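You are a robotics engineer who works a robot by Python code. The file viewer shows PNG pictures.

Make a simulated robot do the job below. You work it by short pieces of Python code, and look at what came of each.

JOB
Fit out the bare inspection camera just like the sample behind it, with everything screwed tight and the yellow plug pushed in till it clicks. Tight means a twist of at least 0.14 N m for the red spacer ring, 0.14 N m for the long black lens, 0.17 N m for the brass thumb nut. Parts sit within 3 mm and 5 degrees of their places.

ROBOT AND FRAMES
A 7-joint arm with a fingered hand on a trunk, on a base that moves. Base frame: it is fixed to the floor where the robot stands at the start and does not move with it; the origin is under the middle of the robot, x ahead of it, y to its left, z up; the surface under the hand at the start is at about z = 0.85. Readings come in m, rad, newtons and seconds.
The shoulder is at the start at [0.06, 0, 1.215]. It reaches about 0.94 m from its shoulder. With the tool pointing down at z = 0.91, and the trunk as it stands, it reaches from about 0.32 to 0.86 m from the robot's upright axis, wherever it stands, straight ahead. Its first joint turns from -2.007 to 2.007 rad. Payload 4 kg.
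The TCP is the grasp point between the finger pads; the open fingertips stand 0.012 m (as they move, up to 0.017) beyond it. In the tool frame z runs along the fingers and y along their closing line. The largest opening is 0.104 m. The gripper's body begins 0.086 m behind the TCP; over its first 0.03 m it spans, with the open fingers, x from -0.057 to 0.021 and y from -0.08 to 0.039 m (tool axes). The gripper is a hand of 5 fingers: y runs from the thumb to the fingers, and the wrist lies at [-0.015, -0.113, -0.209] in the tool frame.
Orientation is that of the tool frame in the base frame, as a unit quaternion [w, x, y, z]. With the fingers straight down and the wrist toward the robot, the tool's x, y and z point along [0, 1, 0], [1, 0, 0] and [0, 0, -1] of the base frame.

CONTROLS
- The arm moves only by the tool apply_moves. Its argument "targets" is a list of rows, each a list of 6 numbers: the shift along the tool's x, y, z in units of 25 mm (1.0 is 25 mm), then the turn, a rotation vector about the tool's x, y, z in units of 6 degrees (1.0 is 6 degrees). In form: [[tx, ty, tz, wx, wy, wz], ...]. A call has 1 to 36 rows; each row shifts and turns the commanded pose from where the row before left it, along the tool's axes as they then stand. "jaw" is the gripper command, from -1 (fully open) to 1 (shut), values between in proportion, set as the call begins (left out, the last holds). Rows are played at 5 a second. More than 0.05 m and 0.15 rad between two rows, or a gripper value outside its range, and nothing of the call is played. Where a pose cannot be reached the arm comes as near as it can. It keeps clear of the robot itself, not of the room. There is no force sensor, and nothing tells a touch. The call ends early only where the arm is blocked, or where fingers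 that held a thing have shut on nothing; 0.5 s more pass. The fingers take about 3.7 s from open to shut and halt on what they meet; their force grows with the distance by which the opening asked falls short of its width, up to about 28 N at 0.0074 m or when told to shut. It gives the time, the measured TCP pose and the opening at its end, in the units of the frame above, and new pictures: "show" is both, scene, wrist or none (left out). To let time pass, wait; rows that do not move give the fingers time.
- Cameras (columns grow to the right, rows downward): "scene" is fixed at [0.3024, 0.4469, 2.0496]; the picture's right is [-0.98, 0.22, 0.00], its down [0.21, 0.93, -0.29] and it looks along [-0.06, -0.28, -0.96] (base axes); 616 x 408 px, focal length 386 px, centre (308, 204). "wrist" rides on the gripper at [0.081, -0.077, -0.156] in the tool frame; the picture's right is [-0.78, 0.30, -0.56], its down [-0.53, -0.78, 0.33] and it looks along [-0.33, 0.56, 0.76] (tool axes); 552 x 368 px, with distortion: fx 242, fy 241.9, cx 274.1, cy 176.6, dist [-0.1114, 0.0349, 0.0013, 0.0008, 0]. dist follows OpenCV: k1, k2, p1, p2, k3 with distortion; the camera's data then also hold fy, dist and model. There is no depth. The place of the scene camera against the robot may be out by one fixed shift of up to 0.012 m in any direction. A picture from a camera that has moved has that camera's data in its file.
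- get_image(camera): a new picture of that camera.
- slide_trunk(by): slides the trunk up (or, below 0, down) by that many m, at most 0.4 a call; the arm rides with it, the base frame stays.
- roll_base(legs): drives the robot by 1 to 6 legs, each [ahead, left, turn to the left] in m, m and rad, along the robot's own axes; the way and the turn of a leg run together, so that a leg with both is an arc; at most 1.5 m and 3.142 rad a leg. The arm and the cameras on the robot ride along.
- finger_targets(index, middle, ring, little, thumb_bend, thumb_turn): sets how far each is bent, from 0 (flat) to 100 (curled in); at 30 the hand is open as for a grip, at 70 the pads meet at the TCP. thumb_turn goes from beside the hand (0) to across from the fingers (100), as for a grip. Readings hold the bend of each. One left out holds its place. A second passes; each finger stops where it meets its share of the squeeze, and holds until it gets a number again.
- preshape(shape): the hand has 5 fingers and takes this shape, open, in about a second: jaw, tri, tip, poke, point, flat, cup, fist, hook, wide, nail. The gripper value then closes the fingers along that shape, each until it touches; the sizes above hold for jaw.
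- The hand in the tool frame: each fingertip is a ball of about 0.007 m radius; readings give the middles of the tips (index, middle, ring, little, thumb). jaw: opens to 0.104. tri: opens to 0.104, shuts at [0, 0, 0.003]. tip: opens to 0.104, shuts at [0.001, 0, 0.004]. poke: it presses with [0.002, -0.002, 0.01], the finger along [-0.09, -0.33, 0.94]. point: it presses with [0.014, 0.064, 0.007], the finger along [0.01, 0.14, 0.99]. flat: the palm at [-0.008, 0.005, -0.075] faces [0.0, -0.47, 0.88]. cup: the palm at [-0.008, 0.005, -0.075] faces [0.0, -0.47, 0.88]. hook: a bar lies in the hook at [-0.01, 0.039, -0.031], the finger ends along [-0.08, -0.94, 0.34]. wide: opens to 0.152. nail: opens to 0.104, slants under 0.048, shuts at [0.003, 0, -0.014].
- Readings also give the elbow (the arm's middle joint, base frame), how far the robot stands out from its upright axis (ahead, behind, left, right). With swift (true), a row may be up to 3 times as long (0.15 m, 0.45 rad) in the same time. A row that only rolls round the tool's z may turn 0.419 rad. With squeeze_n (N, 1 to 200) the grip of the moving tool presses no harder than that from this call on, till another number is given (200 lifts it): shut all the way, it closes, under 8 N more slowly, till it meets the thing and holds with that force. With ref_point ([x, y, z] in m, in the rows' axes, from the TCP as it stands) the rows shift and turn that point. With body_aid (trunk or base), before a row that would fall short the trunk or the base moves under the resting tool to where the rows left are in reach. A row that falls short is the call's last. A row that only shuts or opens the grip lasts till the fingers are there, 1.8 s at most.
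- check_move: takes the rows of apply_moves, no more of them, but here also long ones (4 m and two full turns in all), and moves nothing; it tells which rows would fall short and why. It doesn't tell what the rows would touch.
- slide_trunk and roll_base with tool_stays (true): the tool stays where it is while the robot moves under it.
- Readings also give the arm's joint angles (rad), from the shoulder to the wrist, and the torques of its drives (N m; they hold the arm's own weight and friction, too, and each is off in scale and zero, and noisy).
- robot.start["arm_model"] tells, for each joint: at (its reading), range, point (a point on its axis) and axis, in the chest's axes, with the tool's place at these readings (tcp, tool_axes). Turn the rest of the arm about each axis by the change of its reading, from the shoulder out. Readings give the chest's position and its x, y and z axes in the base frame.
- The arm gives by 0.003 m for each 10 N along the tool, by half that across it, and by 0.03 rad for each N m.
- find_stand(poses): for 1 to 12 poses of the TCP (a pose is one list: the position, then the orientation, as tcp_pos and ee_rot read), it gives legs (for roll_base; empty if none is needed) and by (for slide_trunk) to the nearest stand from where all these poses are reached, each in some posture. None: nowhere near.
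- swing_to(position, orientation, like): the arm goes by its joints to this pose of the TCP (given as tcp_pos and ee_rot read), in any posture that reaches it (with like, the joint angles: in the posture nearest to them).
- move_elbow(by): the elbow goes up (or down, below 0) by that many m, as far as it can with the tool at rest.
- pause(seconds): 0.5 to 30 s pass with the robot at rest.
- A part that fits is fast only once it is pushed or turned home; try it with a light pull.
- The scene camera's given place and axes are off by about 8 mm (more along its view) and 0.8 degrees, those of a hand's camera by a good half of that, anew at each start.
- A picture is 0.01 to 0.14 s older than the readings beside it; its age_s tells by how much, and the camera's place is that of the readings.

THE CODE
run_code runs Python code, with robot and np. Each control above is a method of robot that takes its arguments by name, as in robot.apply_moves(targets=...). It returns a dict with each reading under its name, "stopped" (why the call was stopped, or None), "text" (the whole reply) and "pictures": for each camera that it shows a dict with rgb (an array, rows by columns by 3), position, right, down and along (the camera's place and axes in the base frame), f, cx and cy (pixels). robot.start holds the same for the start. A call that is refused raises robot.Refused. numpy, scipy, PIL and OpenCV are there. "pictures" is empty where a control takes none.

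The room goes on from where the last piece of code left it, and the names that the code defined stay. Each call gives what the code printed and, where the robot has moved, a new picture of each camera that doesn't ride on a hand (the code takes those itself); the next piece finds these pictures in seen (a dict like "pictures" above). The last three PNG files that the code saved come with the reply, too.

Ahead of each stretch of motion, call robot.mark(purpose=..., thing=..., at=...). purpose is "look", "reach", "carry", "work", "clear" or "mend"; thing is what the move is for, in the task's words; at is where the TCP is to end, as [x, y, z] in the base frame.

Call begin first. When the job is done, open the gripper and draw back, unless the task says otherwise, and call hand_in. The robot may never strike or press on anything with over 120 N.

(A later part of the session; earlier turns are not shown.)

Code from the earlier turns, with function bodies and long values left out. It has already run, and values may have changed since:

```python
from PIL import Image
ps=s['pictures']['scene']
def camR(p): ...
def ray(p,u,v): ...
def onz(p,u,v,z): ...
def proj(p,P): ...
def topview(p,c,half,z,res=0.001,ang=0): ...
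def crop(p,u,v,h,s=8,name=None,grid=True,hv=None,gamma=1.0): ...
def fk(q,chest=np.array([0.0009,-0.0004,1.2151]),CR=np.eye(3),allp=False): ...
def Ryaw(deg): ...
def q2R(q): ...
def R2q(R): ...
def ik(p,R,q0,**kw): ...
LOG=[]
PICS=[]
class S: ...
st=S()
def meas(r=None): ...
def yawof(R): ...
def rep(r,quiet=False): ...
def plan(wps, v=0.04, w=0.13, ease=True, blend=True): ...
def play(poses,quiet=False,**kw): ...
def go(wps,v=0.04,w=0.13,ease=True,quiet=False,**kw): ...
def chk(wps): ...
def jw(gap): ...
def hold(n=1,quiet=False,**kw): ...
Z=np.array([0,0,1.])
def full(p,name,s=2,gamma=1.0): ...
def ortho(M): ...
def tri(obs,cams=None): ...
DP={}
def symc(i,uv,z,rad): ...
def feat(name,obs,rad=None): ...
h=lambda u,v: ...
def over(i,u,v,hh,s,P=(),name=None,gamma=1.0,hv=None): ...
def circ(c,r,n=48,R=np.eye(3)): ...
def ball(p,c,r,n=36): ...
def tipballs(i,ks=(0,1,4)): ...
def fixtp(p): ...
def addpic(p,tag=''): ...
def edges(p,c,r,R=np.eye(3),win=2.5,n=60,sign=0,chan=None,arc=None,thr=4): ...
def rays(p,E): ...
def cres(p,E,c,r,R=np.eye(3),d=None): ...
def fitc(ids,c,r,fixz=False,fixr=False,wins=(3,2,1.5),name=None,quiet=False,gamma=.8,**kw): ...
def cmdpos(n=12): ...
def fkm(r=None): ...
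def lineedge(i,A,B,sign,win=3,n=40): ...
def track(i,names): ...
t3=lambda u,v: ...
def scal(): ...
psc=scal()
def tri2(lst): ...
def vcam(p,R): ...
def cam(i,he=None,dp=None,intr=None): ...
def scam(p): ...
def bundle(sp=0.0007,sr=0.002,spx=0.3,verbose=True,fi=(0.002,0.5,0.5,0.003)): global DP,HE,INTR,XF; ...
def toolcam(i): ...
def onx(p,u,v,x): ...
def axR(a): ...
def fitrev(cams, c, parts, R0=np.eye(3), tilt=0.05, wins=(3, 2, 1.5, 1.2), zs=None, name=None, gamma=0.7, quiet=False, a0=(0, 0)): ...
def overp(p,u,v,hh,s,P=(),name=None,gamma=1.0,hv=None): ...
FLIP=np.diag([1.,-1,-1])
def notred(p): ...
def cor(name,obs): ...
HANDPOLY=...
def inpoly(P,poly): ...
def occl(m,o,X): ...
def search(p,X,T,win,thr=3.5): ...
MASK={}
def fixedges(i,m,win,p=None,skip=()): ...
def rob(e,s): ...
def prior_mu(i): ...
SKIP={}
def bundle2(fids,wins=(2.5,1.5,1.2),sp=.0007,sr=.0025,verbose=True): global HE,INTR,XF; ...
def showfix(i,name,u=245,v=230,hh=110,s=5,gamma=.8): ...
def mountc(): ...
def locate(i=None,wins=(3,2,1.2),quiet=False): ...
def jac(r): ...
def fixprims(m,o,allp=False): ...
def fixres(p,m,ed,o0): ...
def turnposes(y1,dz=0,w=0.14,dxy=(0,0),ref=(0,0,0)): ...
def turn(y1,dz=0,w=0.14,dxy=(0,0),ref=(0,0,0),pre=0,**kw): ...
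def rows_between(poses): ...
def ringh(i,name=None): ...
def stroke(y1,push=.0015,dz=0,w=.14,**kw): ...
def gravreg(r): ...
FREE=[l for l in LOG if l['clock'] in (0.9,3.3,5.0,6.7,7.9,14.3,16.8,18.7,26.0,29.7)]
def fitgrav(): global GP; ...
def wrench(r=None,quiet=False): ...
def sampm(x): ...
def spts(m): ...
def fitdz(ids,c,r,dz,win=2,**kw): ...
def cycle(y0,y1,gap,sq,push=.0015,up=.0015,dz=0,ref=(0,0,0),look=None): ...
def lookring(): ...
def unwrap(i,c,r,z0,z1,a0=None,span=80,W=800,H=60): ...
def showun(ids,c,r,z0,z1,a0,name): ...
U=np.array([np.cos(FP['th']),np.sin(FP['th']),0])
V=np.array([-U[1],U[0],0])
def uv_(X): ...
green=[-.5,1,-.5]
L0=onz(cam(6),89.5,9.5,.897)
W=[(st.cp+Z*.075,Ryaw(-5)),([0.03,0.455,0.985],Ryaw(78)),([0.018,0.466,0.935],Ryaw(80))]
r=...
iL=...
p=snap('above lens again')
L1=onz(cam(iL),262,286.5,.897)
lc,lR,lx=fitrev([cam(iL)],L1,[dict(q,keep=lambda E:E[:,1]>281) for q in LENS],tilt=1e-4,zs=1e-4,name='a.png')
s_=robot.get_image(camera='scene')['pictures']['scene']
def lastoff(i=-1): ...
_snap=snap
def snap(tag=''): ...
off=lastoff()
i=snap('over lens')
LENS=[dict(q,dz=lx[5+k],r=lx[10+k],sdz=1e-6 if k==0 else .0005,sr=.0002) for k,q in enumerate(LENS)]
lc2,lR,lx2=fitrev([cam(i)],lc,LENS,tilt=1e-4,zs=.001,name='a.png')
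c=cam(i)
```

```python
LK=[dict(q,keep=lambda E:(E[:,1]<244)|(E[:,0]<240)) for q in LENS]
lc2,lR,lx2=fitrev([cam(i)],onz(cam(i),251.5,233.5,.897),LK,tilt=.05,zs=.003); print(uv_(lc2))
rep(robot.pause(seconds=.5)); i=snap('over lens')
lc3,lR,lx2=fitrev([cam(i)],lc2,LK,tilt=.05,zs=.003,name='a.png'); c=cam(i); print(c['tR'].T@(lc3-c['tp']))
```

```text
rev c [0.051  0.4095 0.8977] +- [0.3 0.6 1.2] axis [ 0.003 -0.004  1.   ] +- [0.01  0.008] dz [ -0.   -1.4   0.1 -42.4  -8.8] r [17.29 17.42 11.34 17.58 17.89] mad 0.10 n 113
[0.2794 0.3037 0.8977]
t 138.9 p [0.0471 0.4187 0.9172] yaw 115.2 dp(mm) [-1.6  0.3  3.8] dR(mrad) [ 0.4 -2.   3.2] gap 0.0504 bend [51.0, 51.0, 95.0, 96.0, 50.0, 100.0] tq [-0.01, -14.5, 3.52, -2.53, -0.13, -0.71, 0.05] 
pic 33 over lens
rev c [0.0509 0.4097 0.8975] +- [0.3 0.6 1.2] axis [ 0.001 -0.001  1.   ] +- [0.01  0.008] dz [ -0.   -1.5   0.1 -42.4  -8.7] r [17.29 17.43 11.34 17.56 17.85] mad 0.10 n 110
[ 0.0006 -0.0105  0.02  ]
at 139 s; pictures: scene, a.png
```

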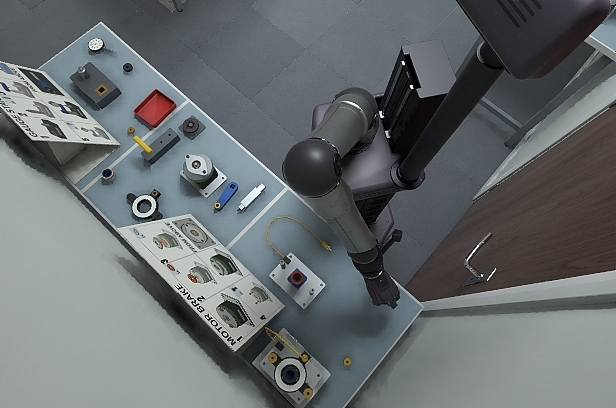

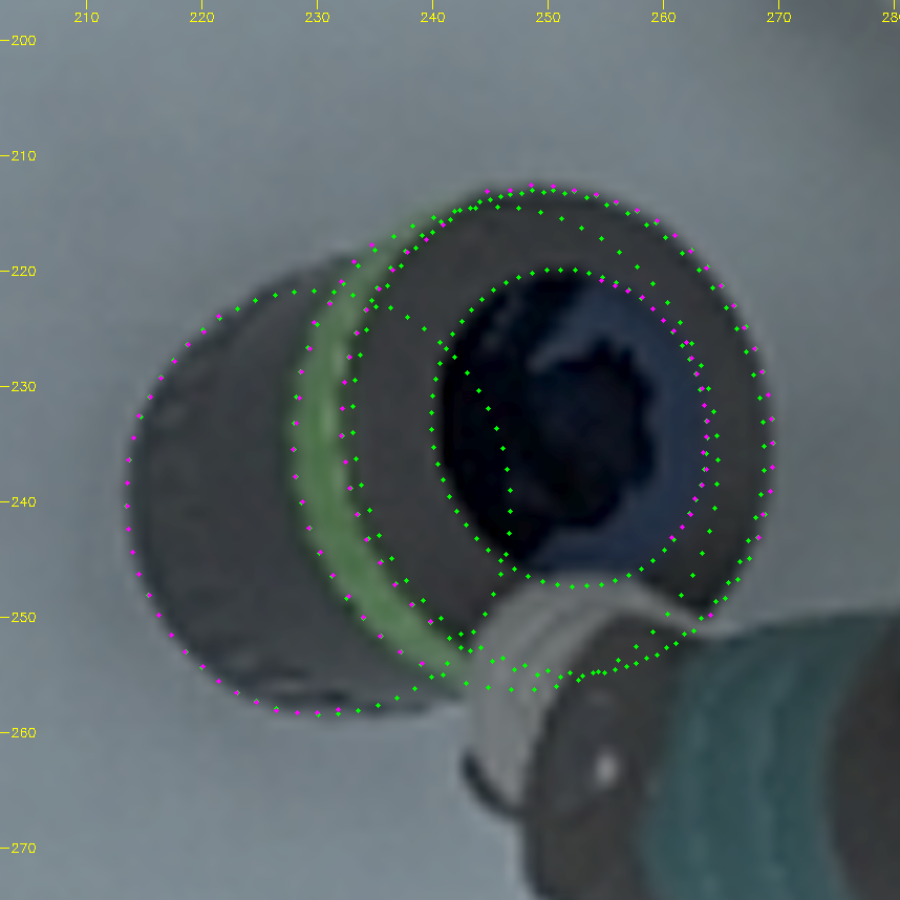

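```python
robot.mark(purpose='reach',thing='long black lens',at=[0.051,0.410,0.895])
go([(st.cp+st.cR@np.array([-.0002,-.0098,.005]),st.cR),(st.cp+st.cR@np.array([-.0002,-.0098,.0225]),st.cR)],v=.009); FREE.append(LOG[-1])
i=snap('around lens'); LK=[dict(q,keep=lambda E:(E[:,1]<236)|(E[:,0]<243)) for q in LENS]
c_,R_,_=fitrev([toolcam(i)],[.001,-.0005,-.0025],LK,FLIP,zs=.002,name='a.png')
if np.hypot(c_[0]-.001,c_[1])<.003:
    hold(1,jaw=1,squeeze_n=12); i=snap('lens gripped'); c_,R_,_=fitrev([toolcam(i)],c_,LK,FLIP,zs=.002,name='b.png')
print('loop',tri({6:(386,6),7:(459,-0.5)}),tri({6:(409,50),7:(495,50),8:(545,20)}), onz(psc,265,327,1.1))
```

```text
t 140.9 p [0.0532 0.4095 0.8942] yaw 115.2 dp(mm) [ 0.2 -0.1  3.3] dR(mrad) [ 0.4 -2.   3.2] gap 0.0504 bend [51.0, 51.0, 95.0, 96.0, 50.0, 100.0] tq [-0.19, -14.33, 3.29, -1.93, -0.11, -0.77, 0.01] 
pic 34 around lens
rev c [ 0.0012 -0.0007 -0.0021] +- [0.5 0.5 1. ] axis [-0.001 -0.001 -1.   ] +- [0.01 0.01] dz [ -0.   -1.5   0.4 -42.4  -8.7] r [17.23 17.47 11.41 17.55 17.84] mad 0.13 n 106
t 142.7 p [0.0531 0.4094 0.8945] yaw 115.2 dp(mm) [ 0.1 -0.2  3.6] dR(mrad) [ 2.4 -1.5  3.2] gap 0.0273 bend [59.0, 60.0, 99.0, 100.0, 58.0, 100.0] tq [0.27, -15.05, 3.49, -1.72, -0.19, -0.59, 0.04] 
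pic 35 lens gripped
rev c [ 0.0011 -0.0007 -0.0019] +- [0.5 0.5 1. ] axis [-0.002  0.005 -1.   ] +- [0.009 0.009] dz [ -0.   -1.5   0.4 -42.4  -8.7] r [17.23 17.44 11.43 17.55 17.86] mad 0.11 n 108
loop (array([0.3062, 0.5331, 1.1101]), [[0.1, 0.6], [-0.1, -0.8]]) (array([0.3393, 0.4808, 1.1118]), [[-0.6, -3.3], [-0.9, 2.2], [1.1, 2.9]]) [0.3762 0.4473 1.1   ]
at 143 s; pictures: scene, a.png, b.png
```

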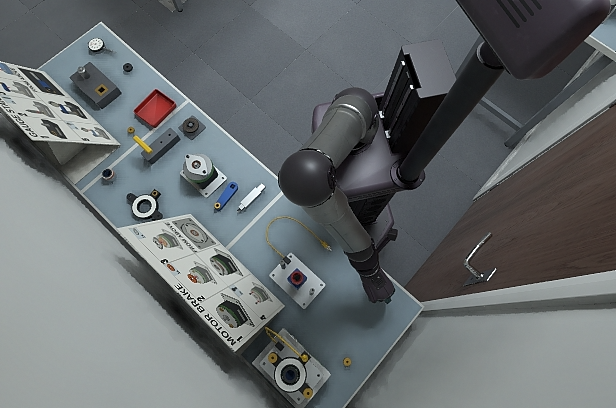

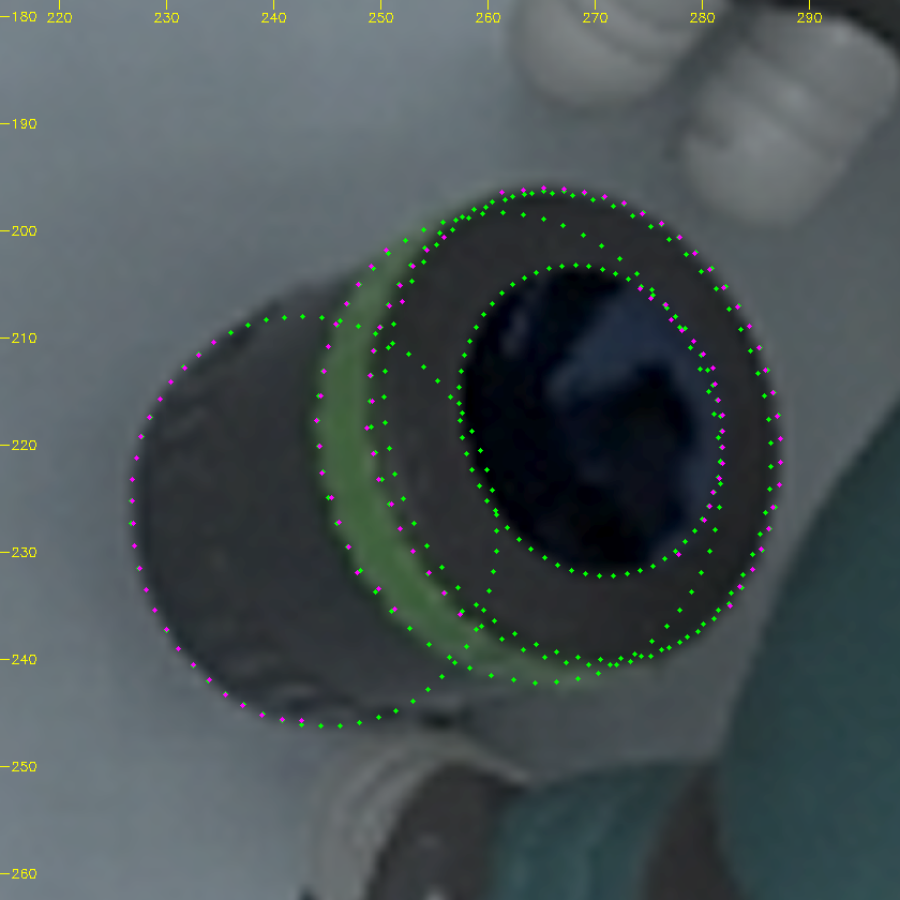

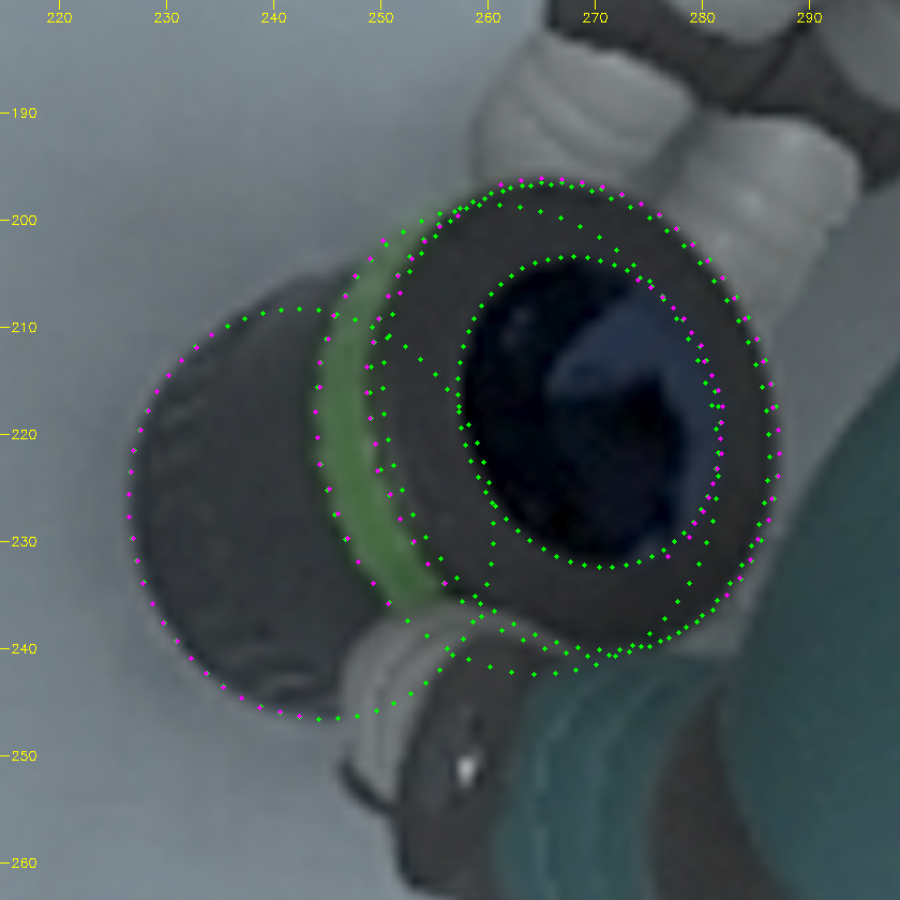

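```python
off=np.array([-.001,.0,.003]); M=mountc()
W=[(st.cp+Z*.05,Ryaw(125)),(M-U*.055+V*.028+Z*.085-off,Ryaw(172)),(M+Z*.068-off,Ryaw(188))]
chk(W+[(M+Z*.058-off,Ryaw(y)) for y in range(188,-50,-20)])
robot.mark(purpose='carry',thing='long black lens',at=list(M+Z*.058))
go(W,v=.035); st.y=188; i=snap('lens over ring'); SKIP[i]=('mi','mo'); 
LPOLY=np.array([(222,225),(230,205),(262,192),(290,215),(270,245),(235,252)]); MASK[i]=[HANDPOLY,LPOLY]; c=locate()
LK=[dict(q,keep=lambda E:(E[:,1]<236)|(E[:,0]<243)) for q in LENS]
for q in LK: 
    if q.get('sign')==1 and 'chan' not in q: q['sign']=0
c_,R_,_=fitrev([toolcam(i)],c_,LK,FLIP,zs=.001,name='b.png')
B=c['tp']+c['tR']@(c_-R_[:,2]*.046); print('lens foot - ring top',((B-M-Z*.0142)*1e3).round(1),'axis',c['tR']@R_[:,2])
showfix(i,'a.png',u=250,v=215,hh=130,s=4);
```

```text
every row is in reach
fingertips at the last pose, as now bent (base frame): [[0.299, 0.333, 0.97], [0.289, 0.319, 0.97], [0.258, 0.32, 1.035], [0.251, 0.311, 1.041], [0.257, 0.35, 0.971]]
t 146.2 p [0.2775 0.3399 0.9851] yaw -172.0 dp(mm) [-1.1  3.2  4. ] dR(mrad) [-1.5  1.3 -0.8] gap 0.029 bend [60.0, 60.0, 100.0, 100.0, 57.0, 100.0] tq [-0.65, -17.77, 7.61, -2.05, 0.82, 0.27, 0.08] 
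pic 36 lens over ring
loc 36 [0.2771 0.3396 0.9839] -cmd [-1.5  2.9  2.8] yaw -172.02 z [-0.002 -0.001 -1.   ] n 113 mad 0.17 mount in tool [ 2.8 -0.3 67.8]
rev c [ 0.0015 -0.0004 -0.0021] +- [0.4 0.4 0.8] axis [-0.013  0.024 -1.   ] +- [0.011 0.012] dz [ -0.   -1.5   0.3 -42.4  -8.7] r [17.29 17.44 11.4  17.58 17.86] mad 0.15 n 101
lens foot - ring top [1.2 1.  9.8] axis [-0.0233  0.0106  0.9997]
at 146 s; pictures: scene, b.png, a.png
```

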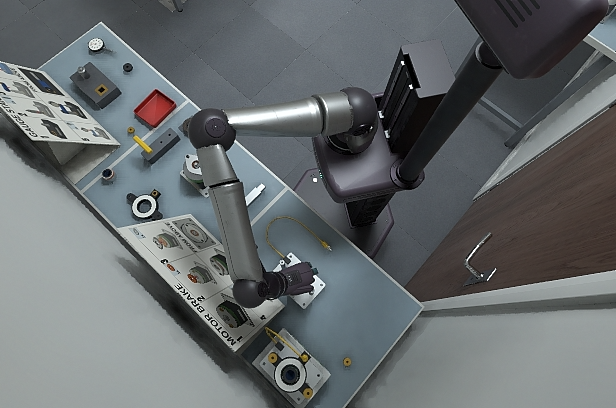

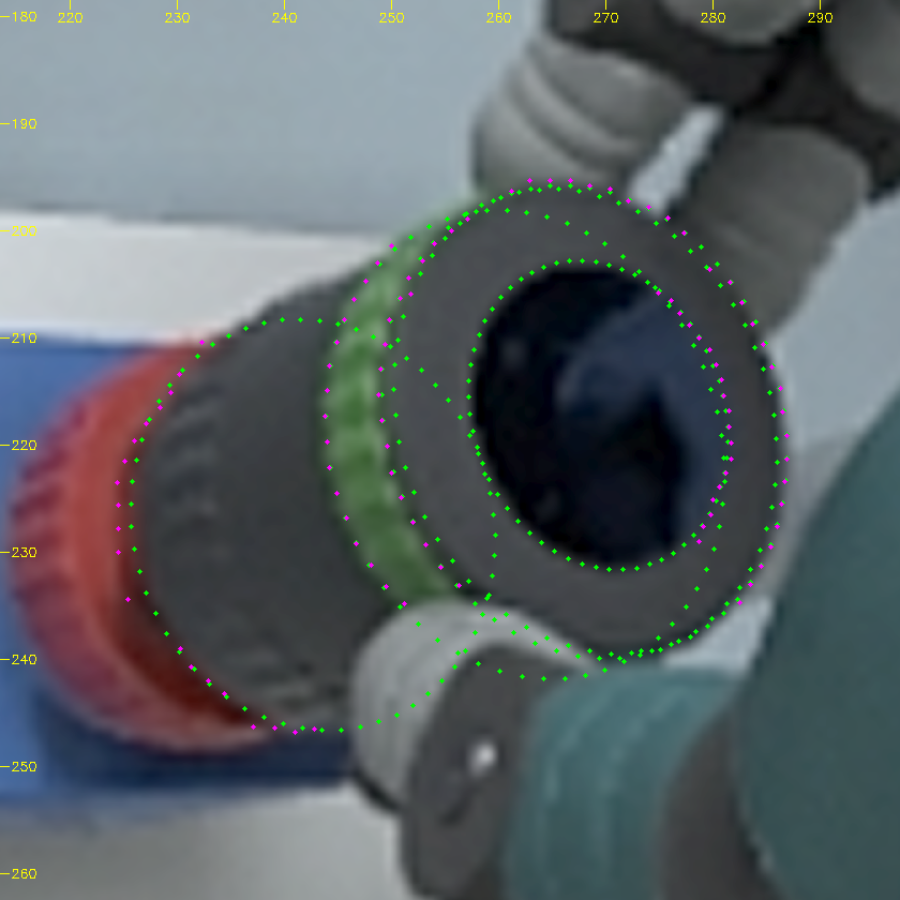

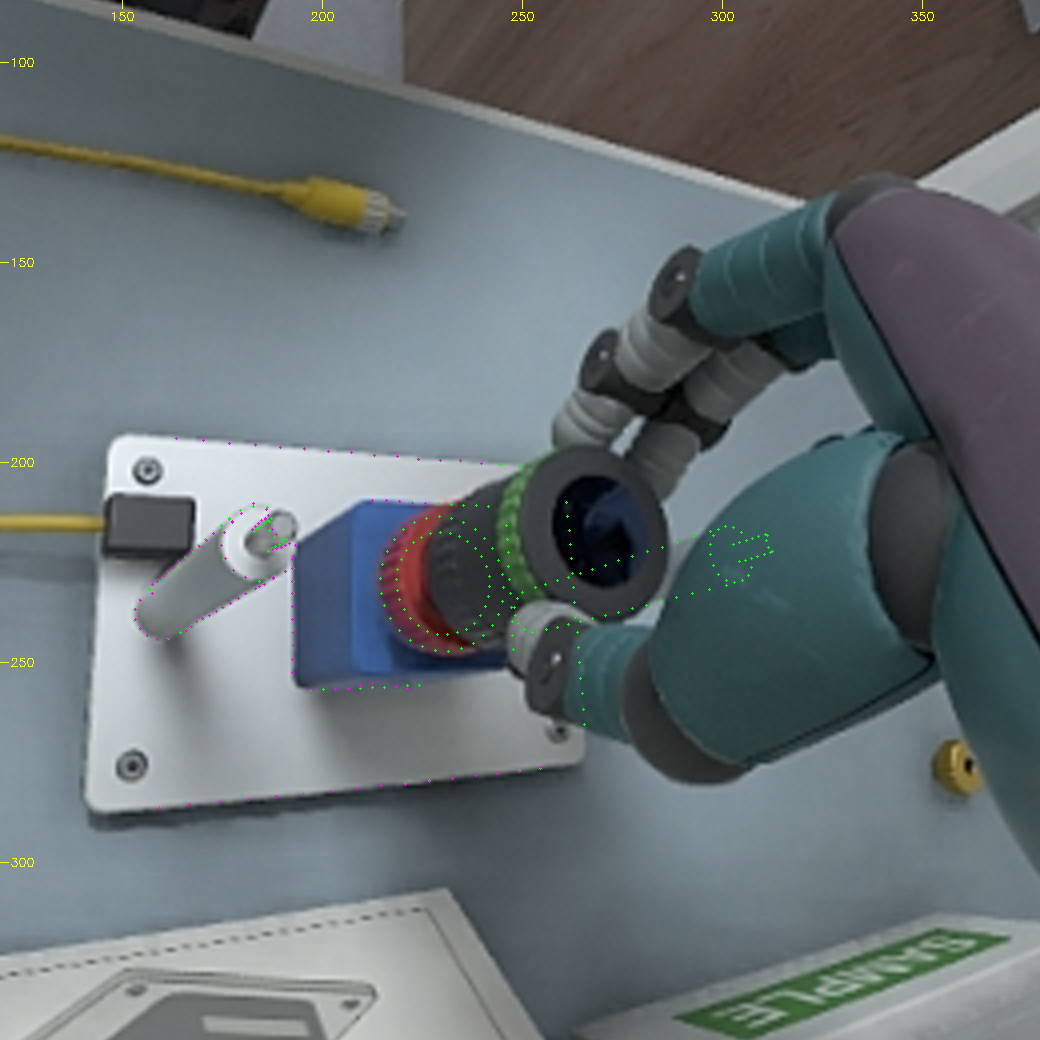

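```python
FREE.append(LOG[-1]); fitgrav()
for k in range(10,30): SKIP[k]=('mi','mo')
track(36,['s3','s4']); track(30,['s1','s2'])
bundle2([5,6,7,8,10,11,12,15,18,19,24,36],verbose=False); M=mountc(); c=cam(36)
c_,R_,_=fitrev([toolcam(36)],c_,LK,FLIP,zs=.001,tilt=.01)
B=c['tp']+c['tR']@(c_-R_[:,2]*.046); d=M+Z*.0142-B; print(d, XF['nutB'])
go([(st.cp+d*[1,1,.5],st.cR),(st.cp+d-Z*.002,st.cR)],v=.004); wrench()
def looklens(name=None,gripped=True):
    i=snap('lens'); SKIP[i]=('mi','mo'); MASK[i]=[HANDPOLY,LPOLY]; c=locate()
    rc,rR,_=fitrev([c],M+Z*.060,[dict(q,sdz=1e-6,sr=1e-6) for k,q in enumerate(LK)],tilt=.02,zs=.003,quiet=True,name=name)
    o=c['position']; d=(rc-o)/np.linalg.norm(rc-o); t=-((rc-M)[:2]@d[:2])/(d[:2]@d[:2]); print('lens off',((rc-M)*1e3).round(1),'if on axis',((rc+t*d-M)*1e3).round(2),'axis',rR[:,2].round(3))
looklens('a.png')
```

```text
grav res [0.33 0.28 0.21 0.18 0.05 0.08 0.03] 33
s3 [153.1 276.4] [-0.5 -0.3]
s4 [156.4 202.8] [ 0.1 -0.4]
s1 [350.5 356.6] [-0.4  2.5]
s2 [378.8 319.8] [-1.1 -0.7]
HE [-3.  -1.7 -1.2 -1.2 -4.7 -5.7] +- [0.3 0.4 0.7 1.8 1.7 2. ] intr [-0.0021 -0.1659  0.1113  0.0015]
{'cx': '277.6+-0.2', 'cy': '336.6+-0.2', 'th': '620.7+-2.0', 'z0': '860.0+-0.6', 'a': '49.2+-0.1', 'b': '73.8+-0.2', 't': '8.0+-1.0', 'w': '21.7+-0.1', 'z1': '911.1+-0.6', 'z2': '916.5+-0.6', 'ro': '16.8+-0.1', 'ri': '12.8+-0.1', 'd': '57.5+-0.1', 'rp': '7.0+-0.0', 'z3': '960.2+-0.5', 'rs': '2.8+-0.0', 'z4': '977.6+-0.5'}
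rev c [ 0.0017 -0.0007 -0.0023] +- [0.4 0.4 0.7] axis [-0.003  0.008 -1.   ] +- [0.007 0.008] dz [ -0.   -1.3   0.3 -42.6  -8.6] r [17.25 17.39 11.4  17.65 17.84] mad 0.16 n 100
[-0.0006 -0.0013 -0.0096] [0.1851 0.5543 0.8938]
t 147.4 p [0.2768 0.3369 0.9758] yaw -172.1 dp(mm) [-1.2  1.5  6.4] dR(mrad) [ 0.   0.  -2.4] gap 0.0289 bend [60.0, 61.0, 100.0, 100.0, 57.0, 100.0] tq [-0.53, -14.5, 5.47, -1.15, 0.57, 0.38, -0.03] 
  t 147.4 F [-1.9 -1.  -5.8] M [-0.03  0.07  0.07] sd [0.67 0.71 0.96 0.14 0.13 0.08]
pic 37 lens
loc 37 [0.2765 0.3371 0.975 ] -cmd [-1.5  1.7  5.6] yaw -172.01 z [-0.001  0.    -1.   ] n 112 mad 0.18 mount in tool [ 0.7 -1.  58.6]
lens off [ 1.2 -1.  62.9] if on axis [-0.05 -0.06 60.76] axis [-0.027  0.001  1.   ]
at 147 s; pictures: scene, a.png
```

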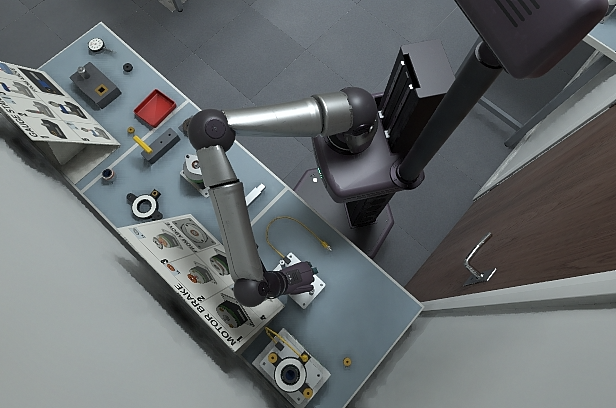

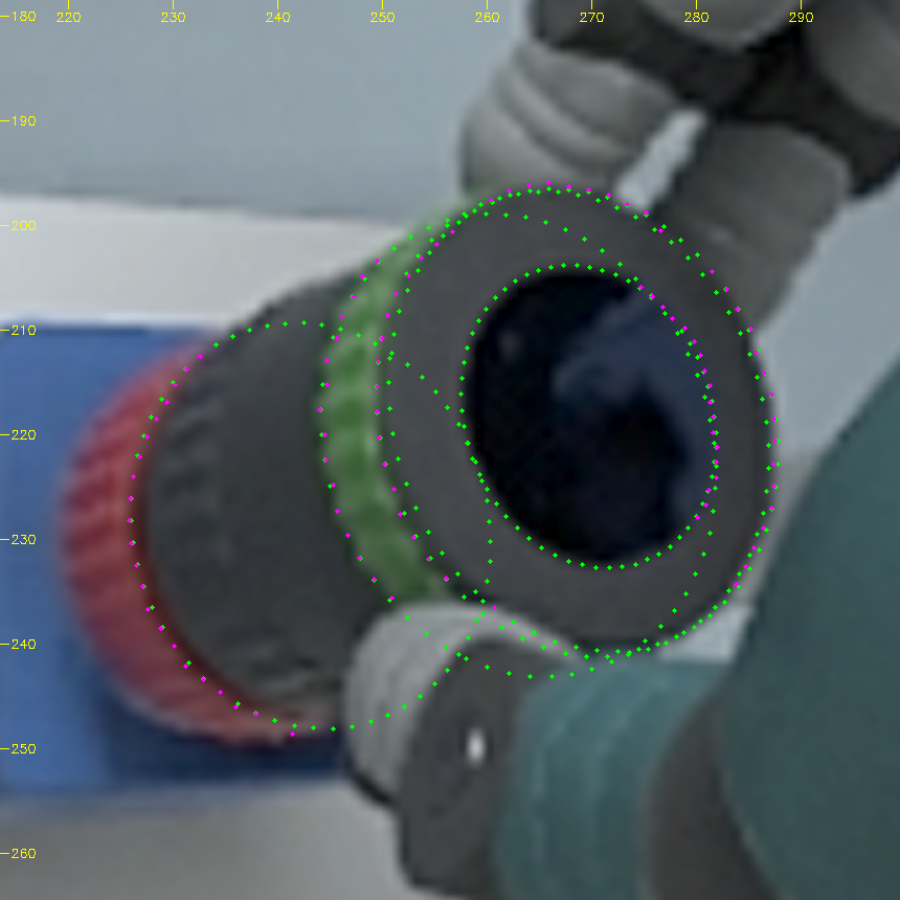

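```python
REF=(.001,-.0008,0)
robot.mark(purpose='work',thing='long black lens',at=list(M+Z*.057))
turn(-42,dz=0,w=.17,ref=(0,0,0),dxy=(0,0)) if False else None
turn(-42,dz=0,w=.145,ref=REF,dxy=(.0004,.0012)); wrench(); looklens('a.png')
```

```text
t 153.8 p [0.2779 0.3342 0.974 ] yaw -41.7 dp(mm) [-1.4 -0.3  4.6] dR(mrad) [-1.  -2.6  4.6] gap 0.0288 bend [60.0, 61.0, 100.0, 100.0, 57.0, 100.0] tq [-0.44, -13.75, 1.3, -3.72, -0.06, -0.39, 0.03] 
  t 153.8 F [-0.9  0.3 -3.6] M [-0.02 -0.06 -0.06] sd [0.7  0.69 1.02 0.14 0.13 0.08]
pic 38 lens
loc 38 [0.2775 0.3356 0.9743] -cmd [-1.8  1.1  4.9] yaw -41.61 z [ 0.001 -0.    -1.   ] n 109 mad 0.15 mount in tool [ 0.8 -0.6 57.8]
lens off [-0.2  2.  62.6] if on axis [-0.04 -0.   59.75] axis [ 0.    -0.022  1.   ]
at 154 s; pictures: scene, a.png
```

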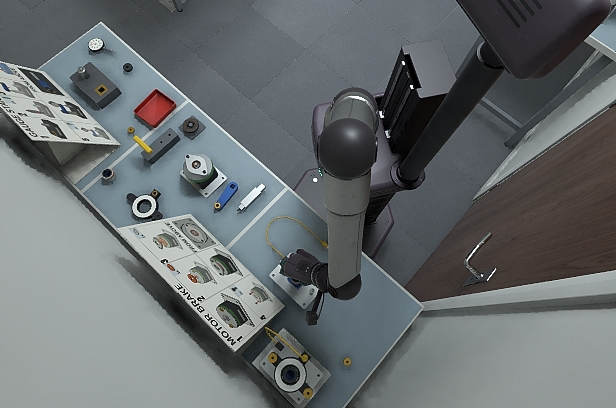

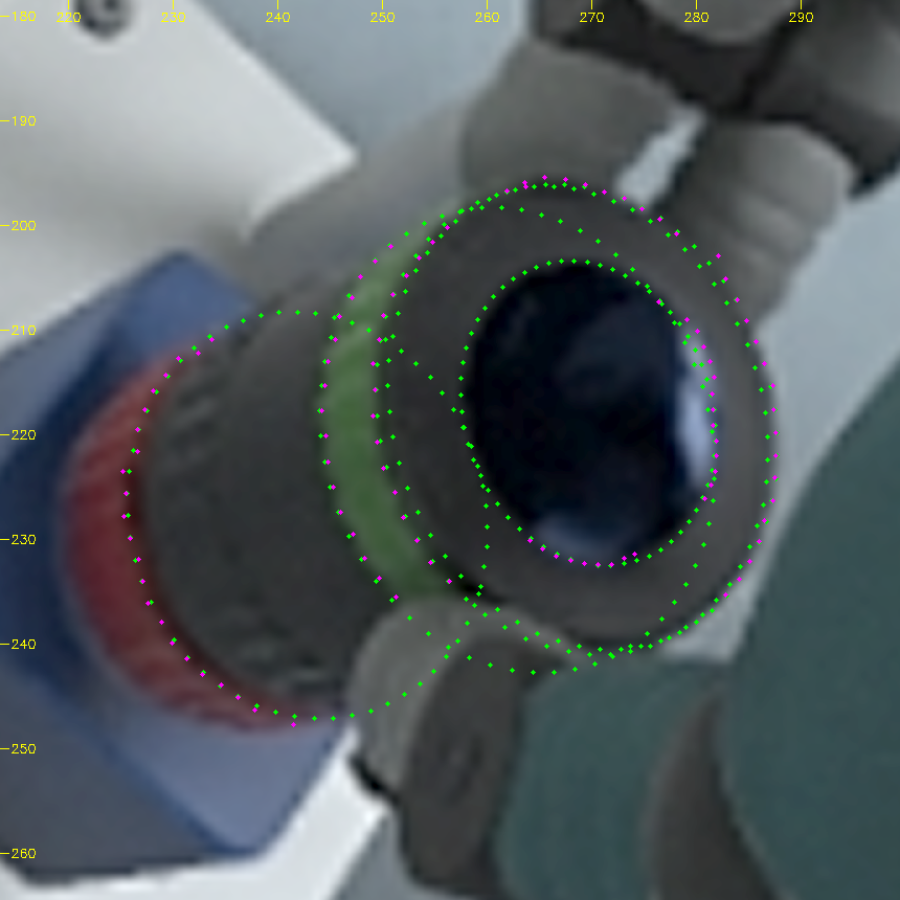

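```python
def cycle(y0,y1,gap,sq,push=.0015,up=.0015,dz=0,ref=(0,0,0),look=None,dxy=(0,0),look0=None):
    hold(1,jaw=jw(gap),quiet=True); FREE.append(LOG[-1])
    turn(y0,dz=up,quiet=True,ref=ref,w=.148,dxy=(-dxy[0],-dxy[1])); FREE.append(LOG[-1])
    if look0: look0()
    hold(1,jaw=1,squeeze_n=sq,quiet=True); t0=np.array(st.r['fingertips'])
    stroke(y1,push,dz,ref=ref,dxy=dxy,w=.145); print('  tips moved',((np.array(st.r['fingertips'])-t0)[[0,1,4]]*1e3).round(1).tolist()); wrench()
    if look: look()
cycle(188,-42,.044,12,push=.002,up=.001,ref=REF,dxy=(.0004,.0012),look=looklens,look0=looklens)
```

```text
pic 39 lens
loc 39 [0.2765 0.3368 0.9711] -cmd [-1.6  1.4  0.7] yaw -172.03 z [-0.005  0.002 -1.   ] n 110 mad 0.15 mount in tool [ 0.5 -1.3 54.6]
lens off [ 0.9 -0.7 61.2] if on axis [-0.02 -0.02 59.55] axis [-0.02  -0.003  1.   ]
t 170.4 p [0.2797 0.3348 0.9708] yaw -41.9 dp(mm) [0.4 0.3 2.4] dR(mrad) [ 0.8 -1.8  0.9] gap 0.0281 bend [60.0, 61.0, 100.0, 100.0, 57.0, 100.0] tq [-0.46, -14.04, 1.82, -3.51, 0.2, -0.38, -0.07] 
  tips moved [[0.0, 0.0, 0.0], [0.0, 0.0, 0.0], [-0.4, 1.3, 0.6]]
  t 170.4 F [-2.6  0.  -2.9] M [-0.02  0.01 -0.04] sd [0.71 0.69 1.02 0.14 0.13 0.08]
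pic 40 lens
loc 40 [0.278  0.3355 0.9712] -cmd [-1.3  1.   2.8] yaw -41.83 z [ 0.002  0.001 -1.   ] n 107 mad 0.15 mount in tool [ 0.4 -1.1 54.7]
lens off [ 0.   1.7 61.7] if on axis [ 0.15  0.01 59.33] axis [ 0.007 -0.017  1.   ]
at 170 s; pictures: scene
```

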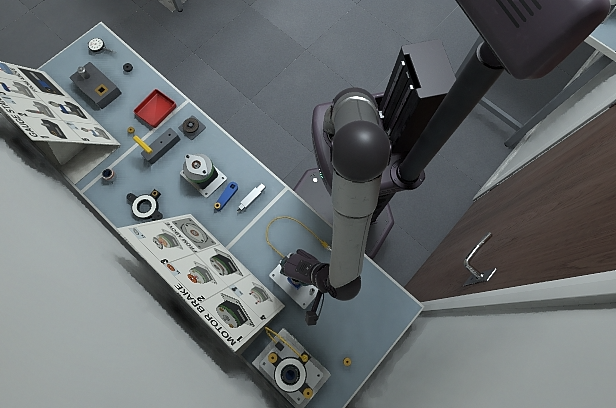

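```python
cycle(188,-42,.044,12,push=.001,up=.0025,dz=-.001,ref=REF,dxy=(.0004,.0012),look=looklens,look0=looklens)
```

```text
pic 41 lens
loc 41 [0.2768 0.3368 0.9733] -cmd [-1.2  1.4  2.4] yaw -171.82 z [-0.007  0.005 -1.   ] n 110 mad 0.18 mount in tool [ 0.7 -1.  56.8]
lens off [ 1.  -0.7 61.4] if on axis [ 0.02  0.02 59.72] axis [-0.015 -0.003  1.   ]
t 186.8 p [0.2776 0.3343 0.9716] yaw -42.0 dp(mm) [-1.7 -0.2  2.7] dR(mrad) [-0.8  1.8  0.1] gap 0.0267 bend [60.0, 61.0, 100.0, 100.0, 58.0, 100.0] tq [0.0, -13.55, 0.6, -2.33, 0.4, -1.16, -0.22] 
  tips moved [[0.0, 0.0, 0.0], [-1.8, -1.2, 0.6], [1.6, -0.3, -0.2]]
  t 186.8 F [-3.4 -3.1 -1.9] M [-0.05  0.07  0.  ] sd [0.71 0.68 1.03 0.14 0.13 0.08]
pic 42 lens
loc 42 [0.2772 0.335  0.9721] -cmd [-2.1  0.6  3.2] yaw -42.01 z [-0.002 -0.002 -1.   ] n 108 mad 0.16 mount in tool [ 1.5 -0.7 55.6]
lens off [-0.1  1.5 60.7] if on axis [ 0.    0.   58.66] axis [ 0.001 -0.01   1.   ]
at 187 s; pictures: scene
```

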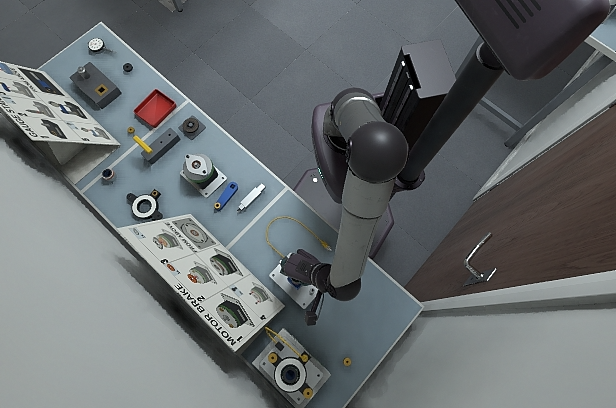

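```python
cycle(188,-42,.044,18,push=.0007,up=.0015,dz=-.0007,ref=REF,dxy=(.0004,.0012),look=looklens,look0=looklens)
Image.fromarray(np.hstack([crop(PICS[k],252,222,38,8,gamma=.7) for k in (38,42,44)])).save('a.png')
```

```text
pic 43 lens
loc 43 [0.2781 0.3366 0.9746] -cmd [0.  1.1 4.1] yaw -172.05 z [-0.003  0.003 -1.   ] n 113 mad 0.17 mount in tool [ 0.1  0.3 58.1]
lens off [ 0.9 -0.5 60.5] if on axis [ 0.05  0.07 59.07] axis [-0.009 -0.003  1.   ]
t 204.1 p [0.2786 0.3363 0.9747] yaw -41.9 dp(mm) [-0.7  1.8  5.7] dR(mrad) [0.  0.  0.9] gap 0.0272 bend [61.0, 60.0, 100.0, 100.0, 57.0, 100.0] tq [1.79, -14.77, -2.6, -2.55, -0.6, -2.1, 0.03] 
  tips moved [[0.4, -2.6, 0.3], [0.9, -0.3, 0.2], [-0.3, -2.2, 0.5]]
  t 204.1 F [ 0.9 -5.   2.6] M [-0.06  0.01 -0.09] sd [0.72 0.68 1.04 0.14 0.13 0.08]
pic 44 lens
loc 44 [0.278  0.3358 0.9749] -cmd [-1.3  1.4  5.9] yaw -41.89 z [-0.002 -0.    -1.   ] n 107 mad 0.16 mount in tool [ 0.3 -0.7 58.5]
lens off [ 0.1  1.6 61.3] if on axis [ 0.17  0.01 59.06] axis [ 0.    -0.013  1.   ]
at 204 s; pictures: scene, a.png
```

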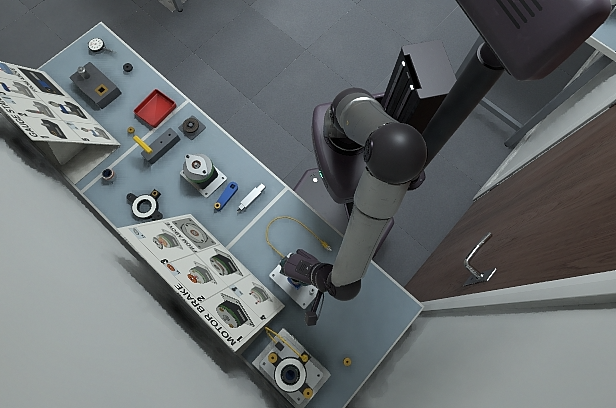

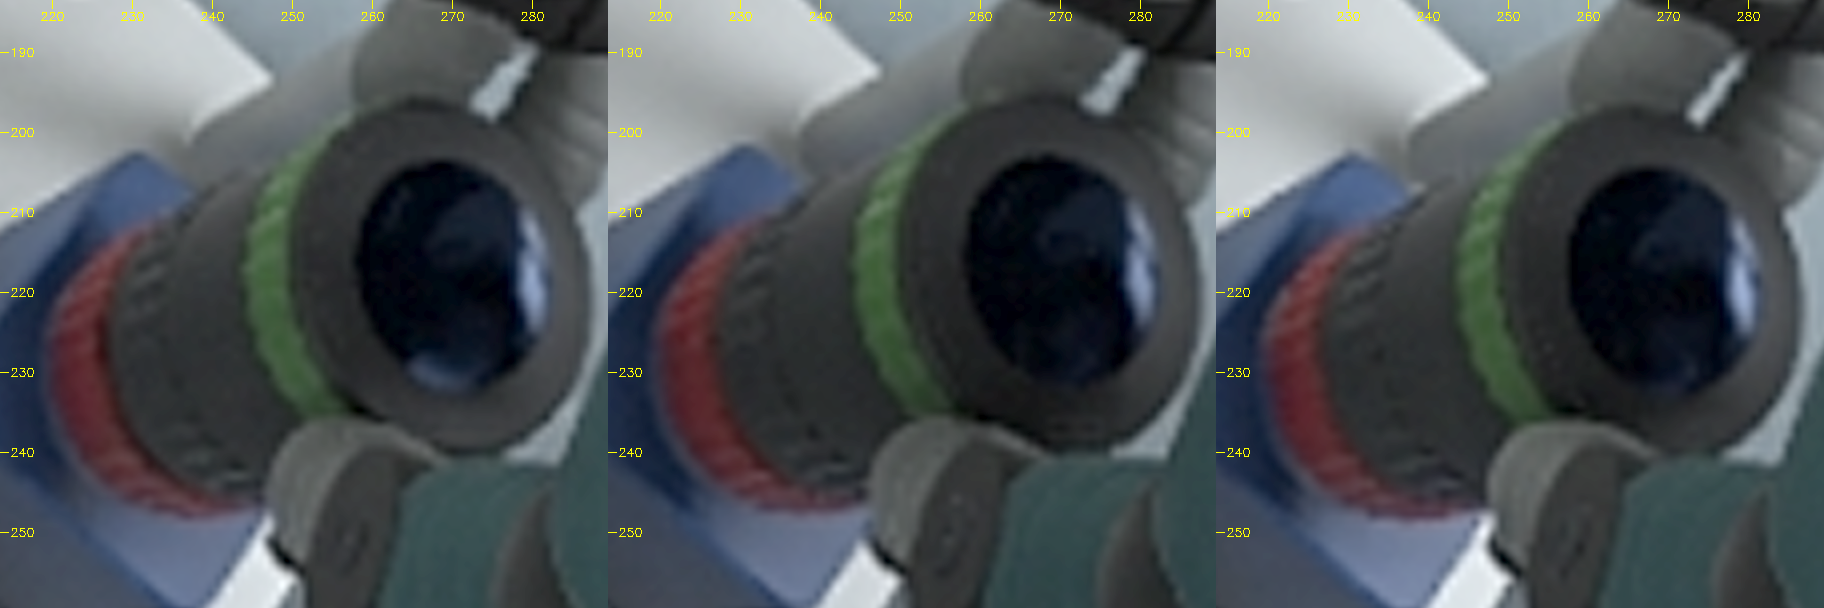

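```python
cycle(-12,-42,.044,22,push=.0003,up=-.0015,ref=REF,look=looklens)
a=showun([38,40,42,44,45],M,.0178,.050,.057,92,None); b=showun([38,40,42,44,45],M,.0176,.017,.025,92,None); c=showun([38,40,42,44,45],M,.0178,.003,.012,92,None)
d=showun([37,39,41,43],M,.0178,.050,.057,322,None)
Image.fromarray(np.vstack([a,b,c,d])).save('a.png')
```

```text
t 211.4 p [0.2772 0.3341 0.9724] yaw -41.6 dp(mm) [-2.1 -0.4  5.2] dR(mrad) [-0.8  1.8  7.2] gap 0.0252 bend [61.0, 62.0, 100.0, 100.0, 58.0, 100.0] tq [0.84, -15.14, -1.65, -4.48, -0.61, -0.83, 0.14] 
  tips moved [[1.1, -0.9, 0.6], [-1.3, -0.3, 0.1], [-1.8, 0.6, 0.0]]
  t 211.4 F [ 1.4 -0.2  0.1] M [-0.03 -0.01 -0.11] sd [0.72 0.68 1.04 0.14 0.13 0.08]
pic 45 lens
loc 45 [0.2776 0.3344 0.9722] -cmd [-1.7 -0.   5. ] yaw -41.55 z [-0.003 -0.001 -1.   ] n 106 mad 0.15 mount in tool [ 1.8 -1.3 55.7]
lens off [ 0.1  1.5 60.5] if on axis [ 0.19  0.01 58.38] axis [ 0.013 -0.005  1.   ]
at 211 s; pictures: scene, a.png
```

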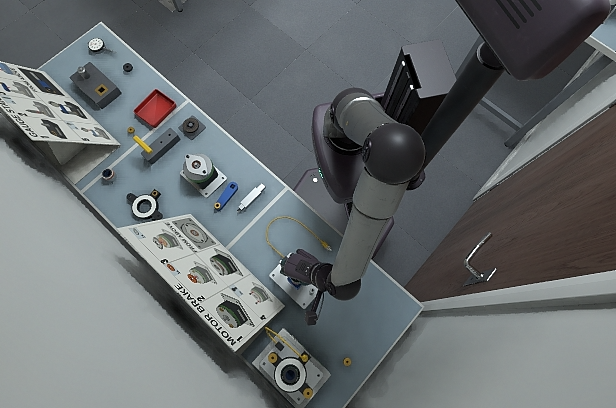

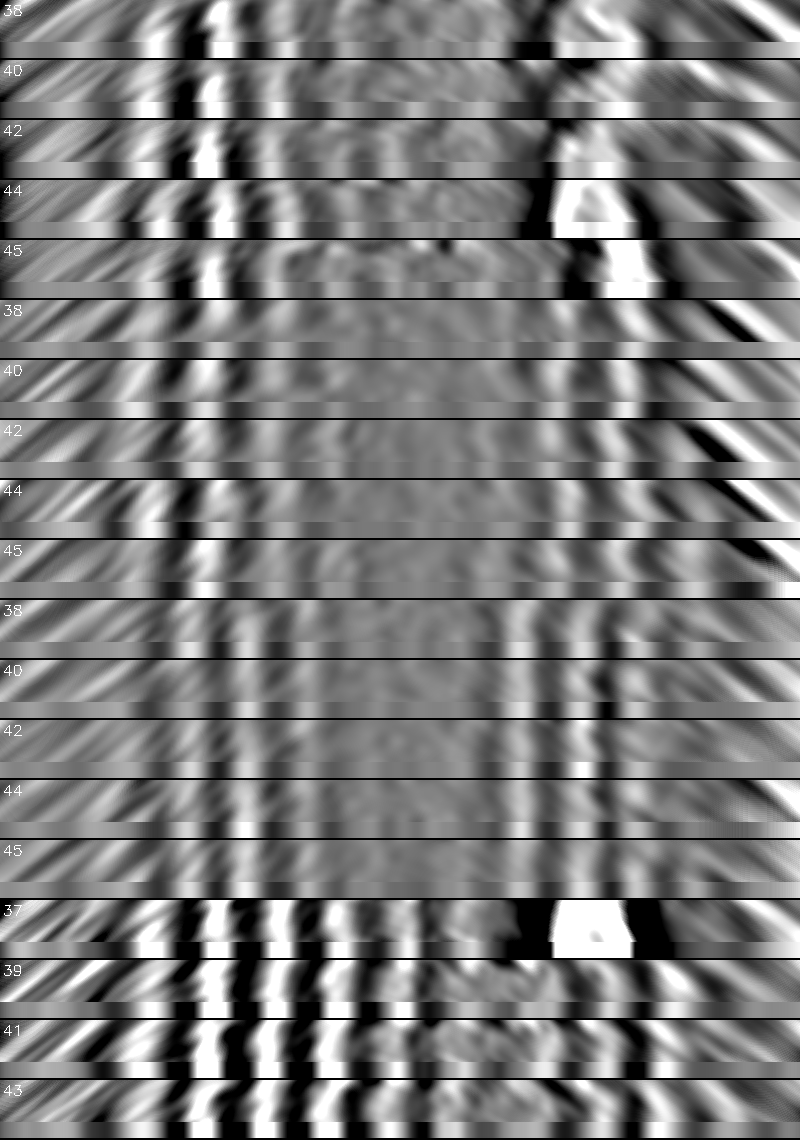

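```python
hold(1,jaw=1,squeeze_n=30); wrench(); t0=np.array(st.r['fingertips'])
turn(-52,ref=REF,w=.09); wrench(); print(((np.array(st.r['fingertips'])-t0)[[0,1,4]]*1e3).round(1).tolist())
L=[st.r]
for k in range(2): rep(robot.pause(seconds=.5)); wrench(); L.append(st.r)
looklens()
a=showun([42,44,45,46],M,.0178,.050,.057,92,None); c=showun([42,44,45,46],M,.0178,.003,.012,92,None)
Image.fromarray(np.vstack([a,c])).save('a.png'); print(jac(st.r))
```

```text
t 212.0 p [0.2769 0.3339 0.9724] yaw -41.8 dp(mm) [-2.4 -0.6  5.2] dR(mrad) [-2.6  1.   2.8] gap 0.0234 bend [61.0, 62.0, 100.0, 100.0, 58.0, 100.0] tq [0.73, -15.99, -1.98, -4.69, -0.83, -0.63, 0.11] 
  t 212.0 F [1.9 0.4 1. ] M [0.02 0.   0.  ] sd [0.72 0.68 1.04 0.14 0.13 0.08]
t 213.2 p [0.2782 0.3345 0.9715] yaw -51.7 dp(mm) [-0.9 -0.   4.3] dR(mrad) [1.9 0.7 4.9] gap 0.0231 bend [61.0, 62.0, 100.0, 100.0, 58.0, 100.0] tq [1.14, -17.2, -1.6, -6.07, -1.04, -0.4, 0.28] 
  t 213.2 F [3.5 2.1 1.4] M [ 0.01  0.02 -0.13] sd [0.68 0.69 0.99 0.14 0.12 0.08]
[[0.0, 0.0, 0.0], [0.0, 0.0, 0.0], [0.9, 1.7, -0.2]]
t 213.7 p [0.2781 0.3346 0.9716] yaw -51.7 dp(mm) [-1.   0.1  4.4] dR(mrad) [1.2 2.5 4.9] gap 0.0234 bend [60.0, 62.0, 100.0, 100.0, 58.0, 100.0] tq [1.33, -16.94, -1.54, -6.1, -1.06, -0.31, 0.19] 
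  t 213.7 F [3.7 2.1 0.6] M [ 0.    0.06 -0.05] sd [0.68 0.69 0.98 0.14 0.12 0.08]
t 214.2 p [0.2781 0.3346 0.9715] yaw -51.7 dp(mm) [-1.   0.1  4.3] dR(mrad) [-1.3  3.8  4.9] gap 0.0234 bend [60.0, 62.0, 100.0, 100.0, 58.0, 100.0] tq [0.69, -17.24, -1.54, -5.83, -1.11, -0.21, 0.22] 
  t 214.2 F [3.3 2.3 0.8] M [ 0.04 -0.03 -0.02] sd [0.68 0.69 0.98 0.14 0.12 0.08]
pic 46 lens
loc 46 [0.2769 0.3346 0.9719] -cmd [-2.2  0.   4.7] yaw -51.66 z [-0.003 -0.001 -1.   ] n 118 mad 0.15 mount in tool [ 2.  -1.1 55.4]
lens off [ 0.4  1.4 60.1] if on axis [ 0.25 -0.03 58.07] axis [ 0.004 -0.005  1.   ]
[[ 0.3322 -0.2175  0.0002  0.0007  0.0001 -1.    ]
 [-0.0567 -0.2339 -0.3742 -0.9716  0.2366 -0.0006]
 [-0.4026  0.1985 -0.0903  0.1599  0.6586  0.7353]
 [-0.1466 -0.4836 -0.1464 -0.9486  0.3087 -0.0702]
 [-0.174  -0.019  -0.0604  0.2296  0.5178 -0.8241]
 [-0.0018  0.2225 -0.0852  0.9276  0.1401  0.3464]
 [ 0.0352  0.0124  0.0089  0.3702 -0.4718 -0.8002]]
at 214 s; pictures: scene, a.png
```

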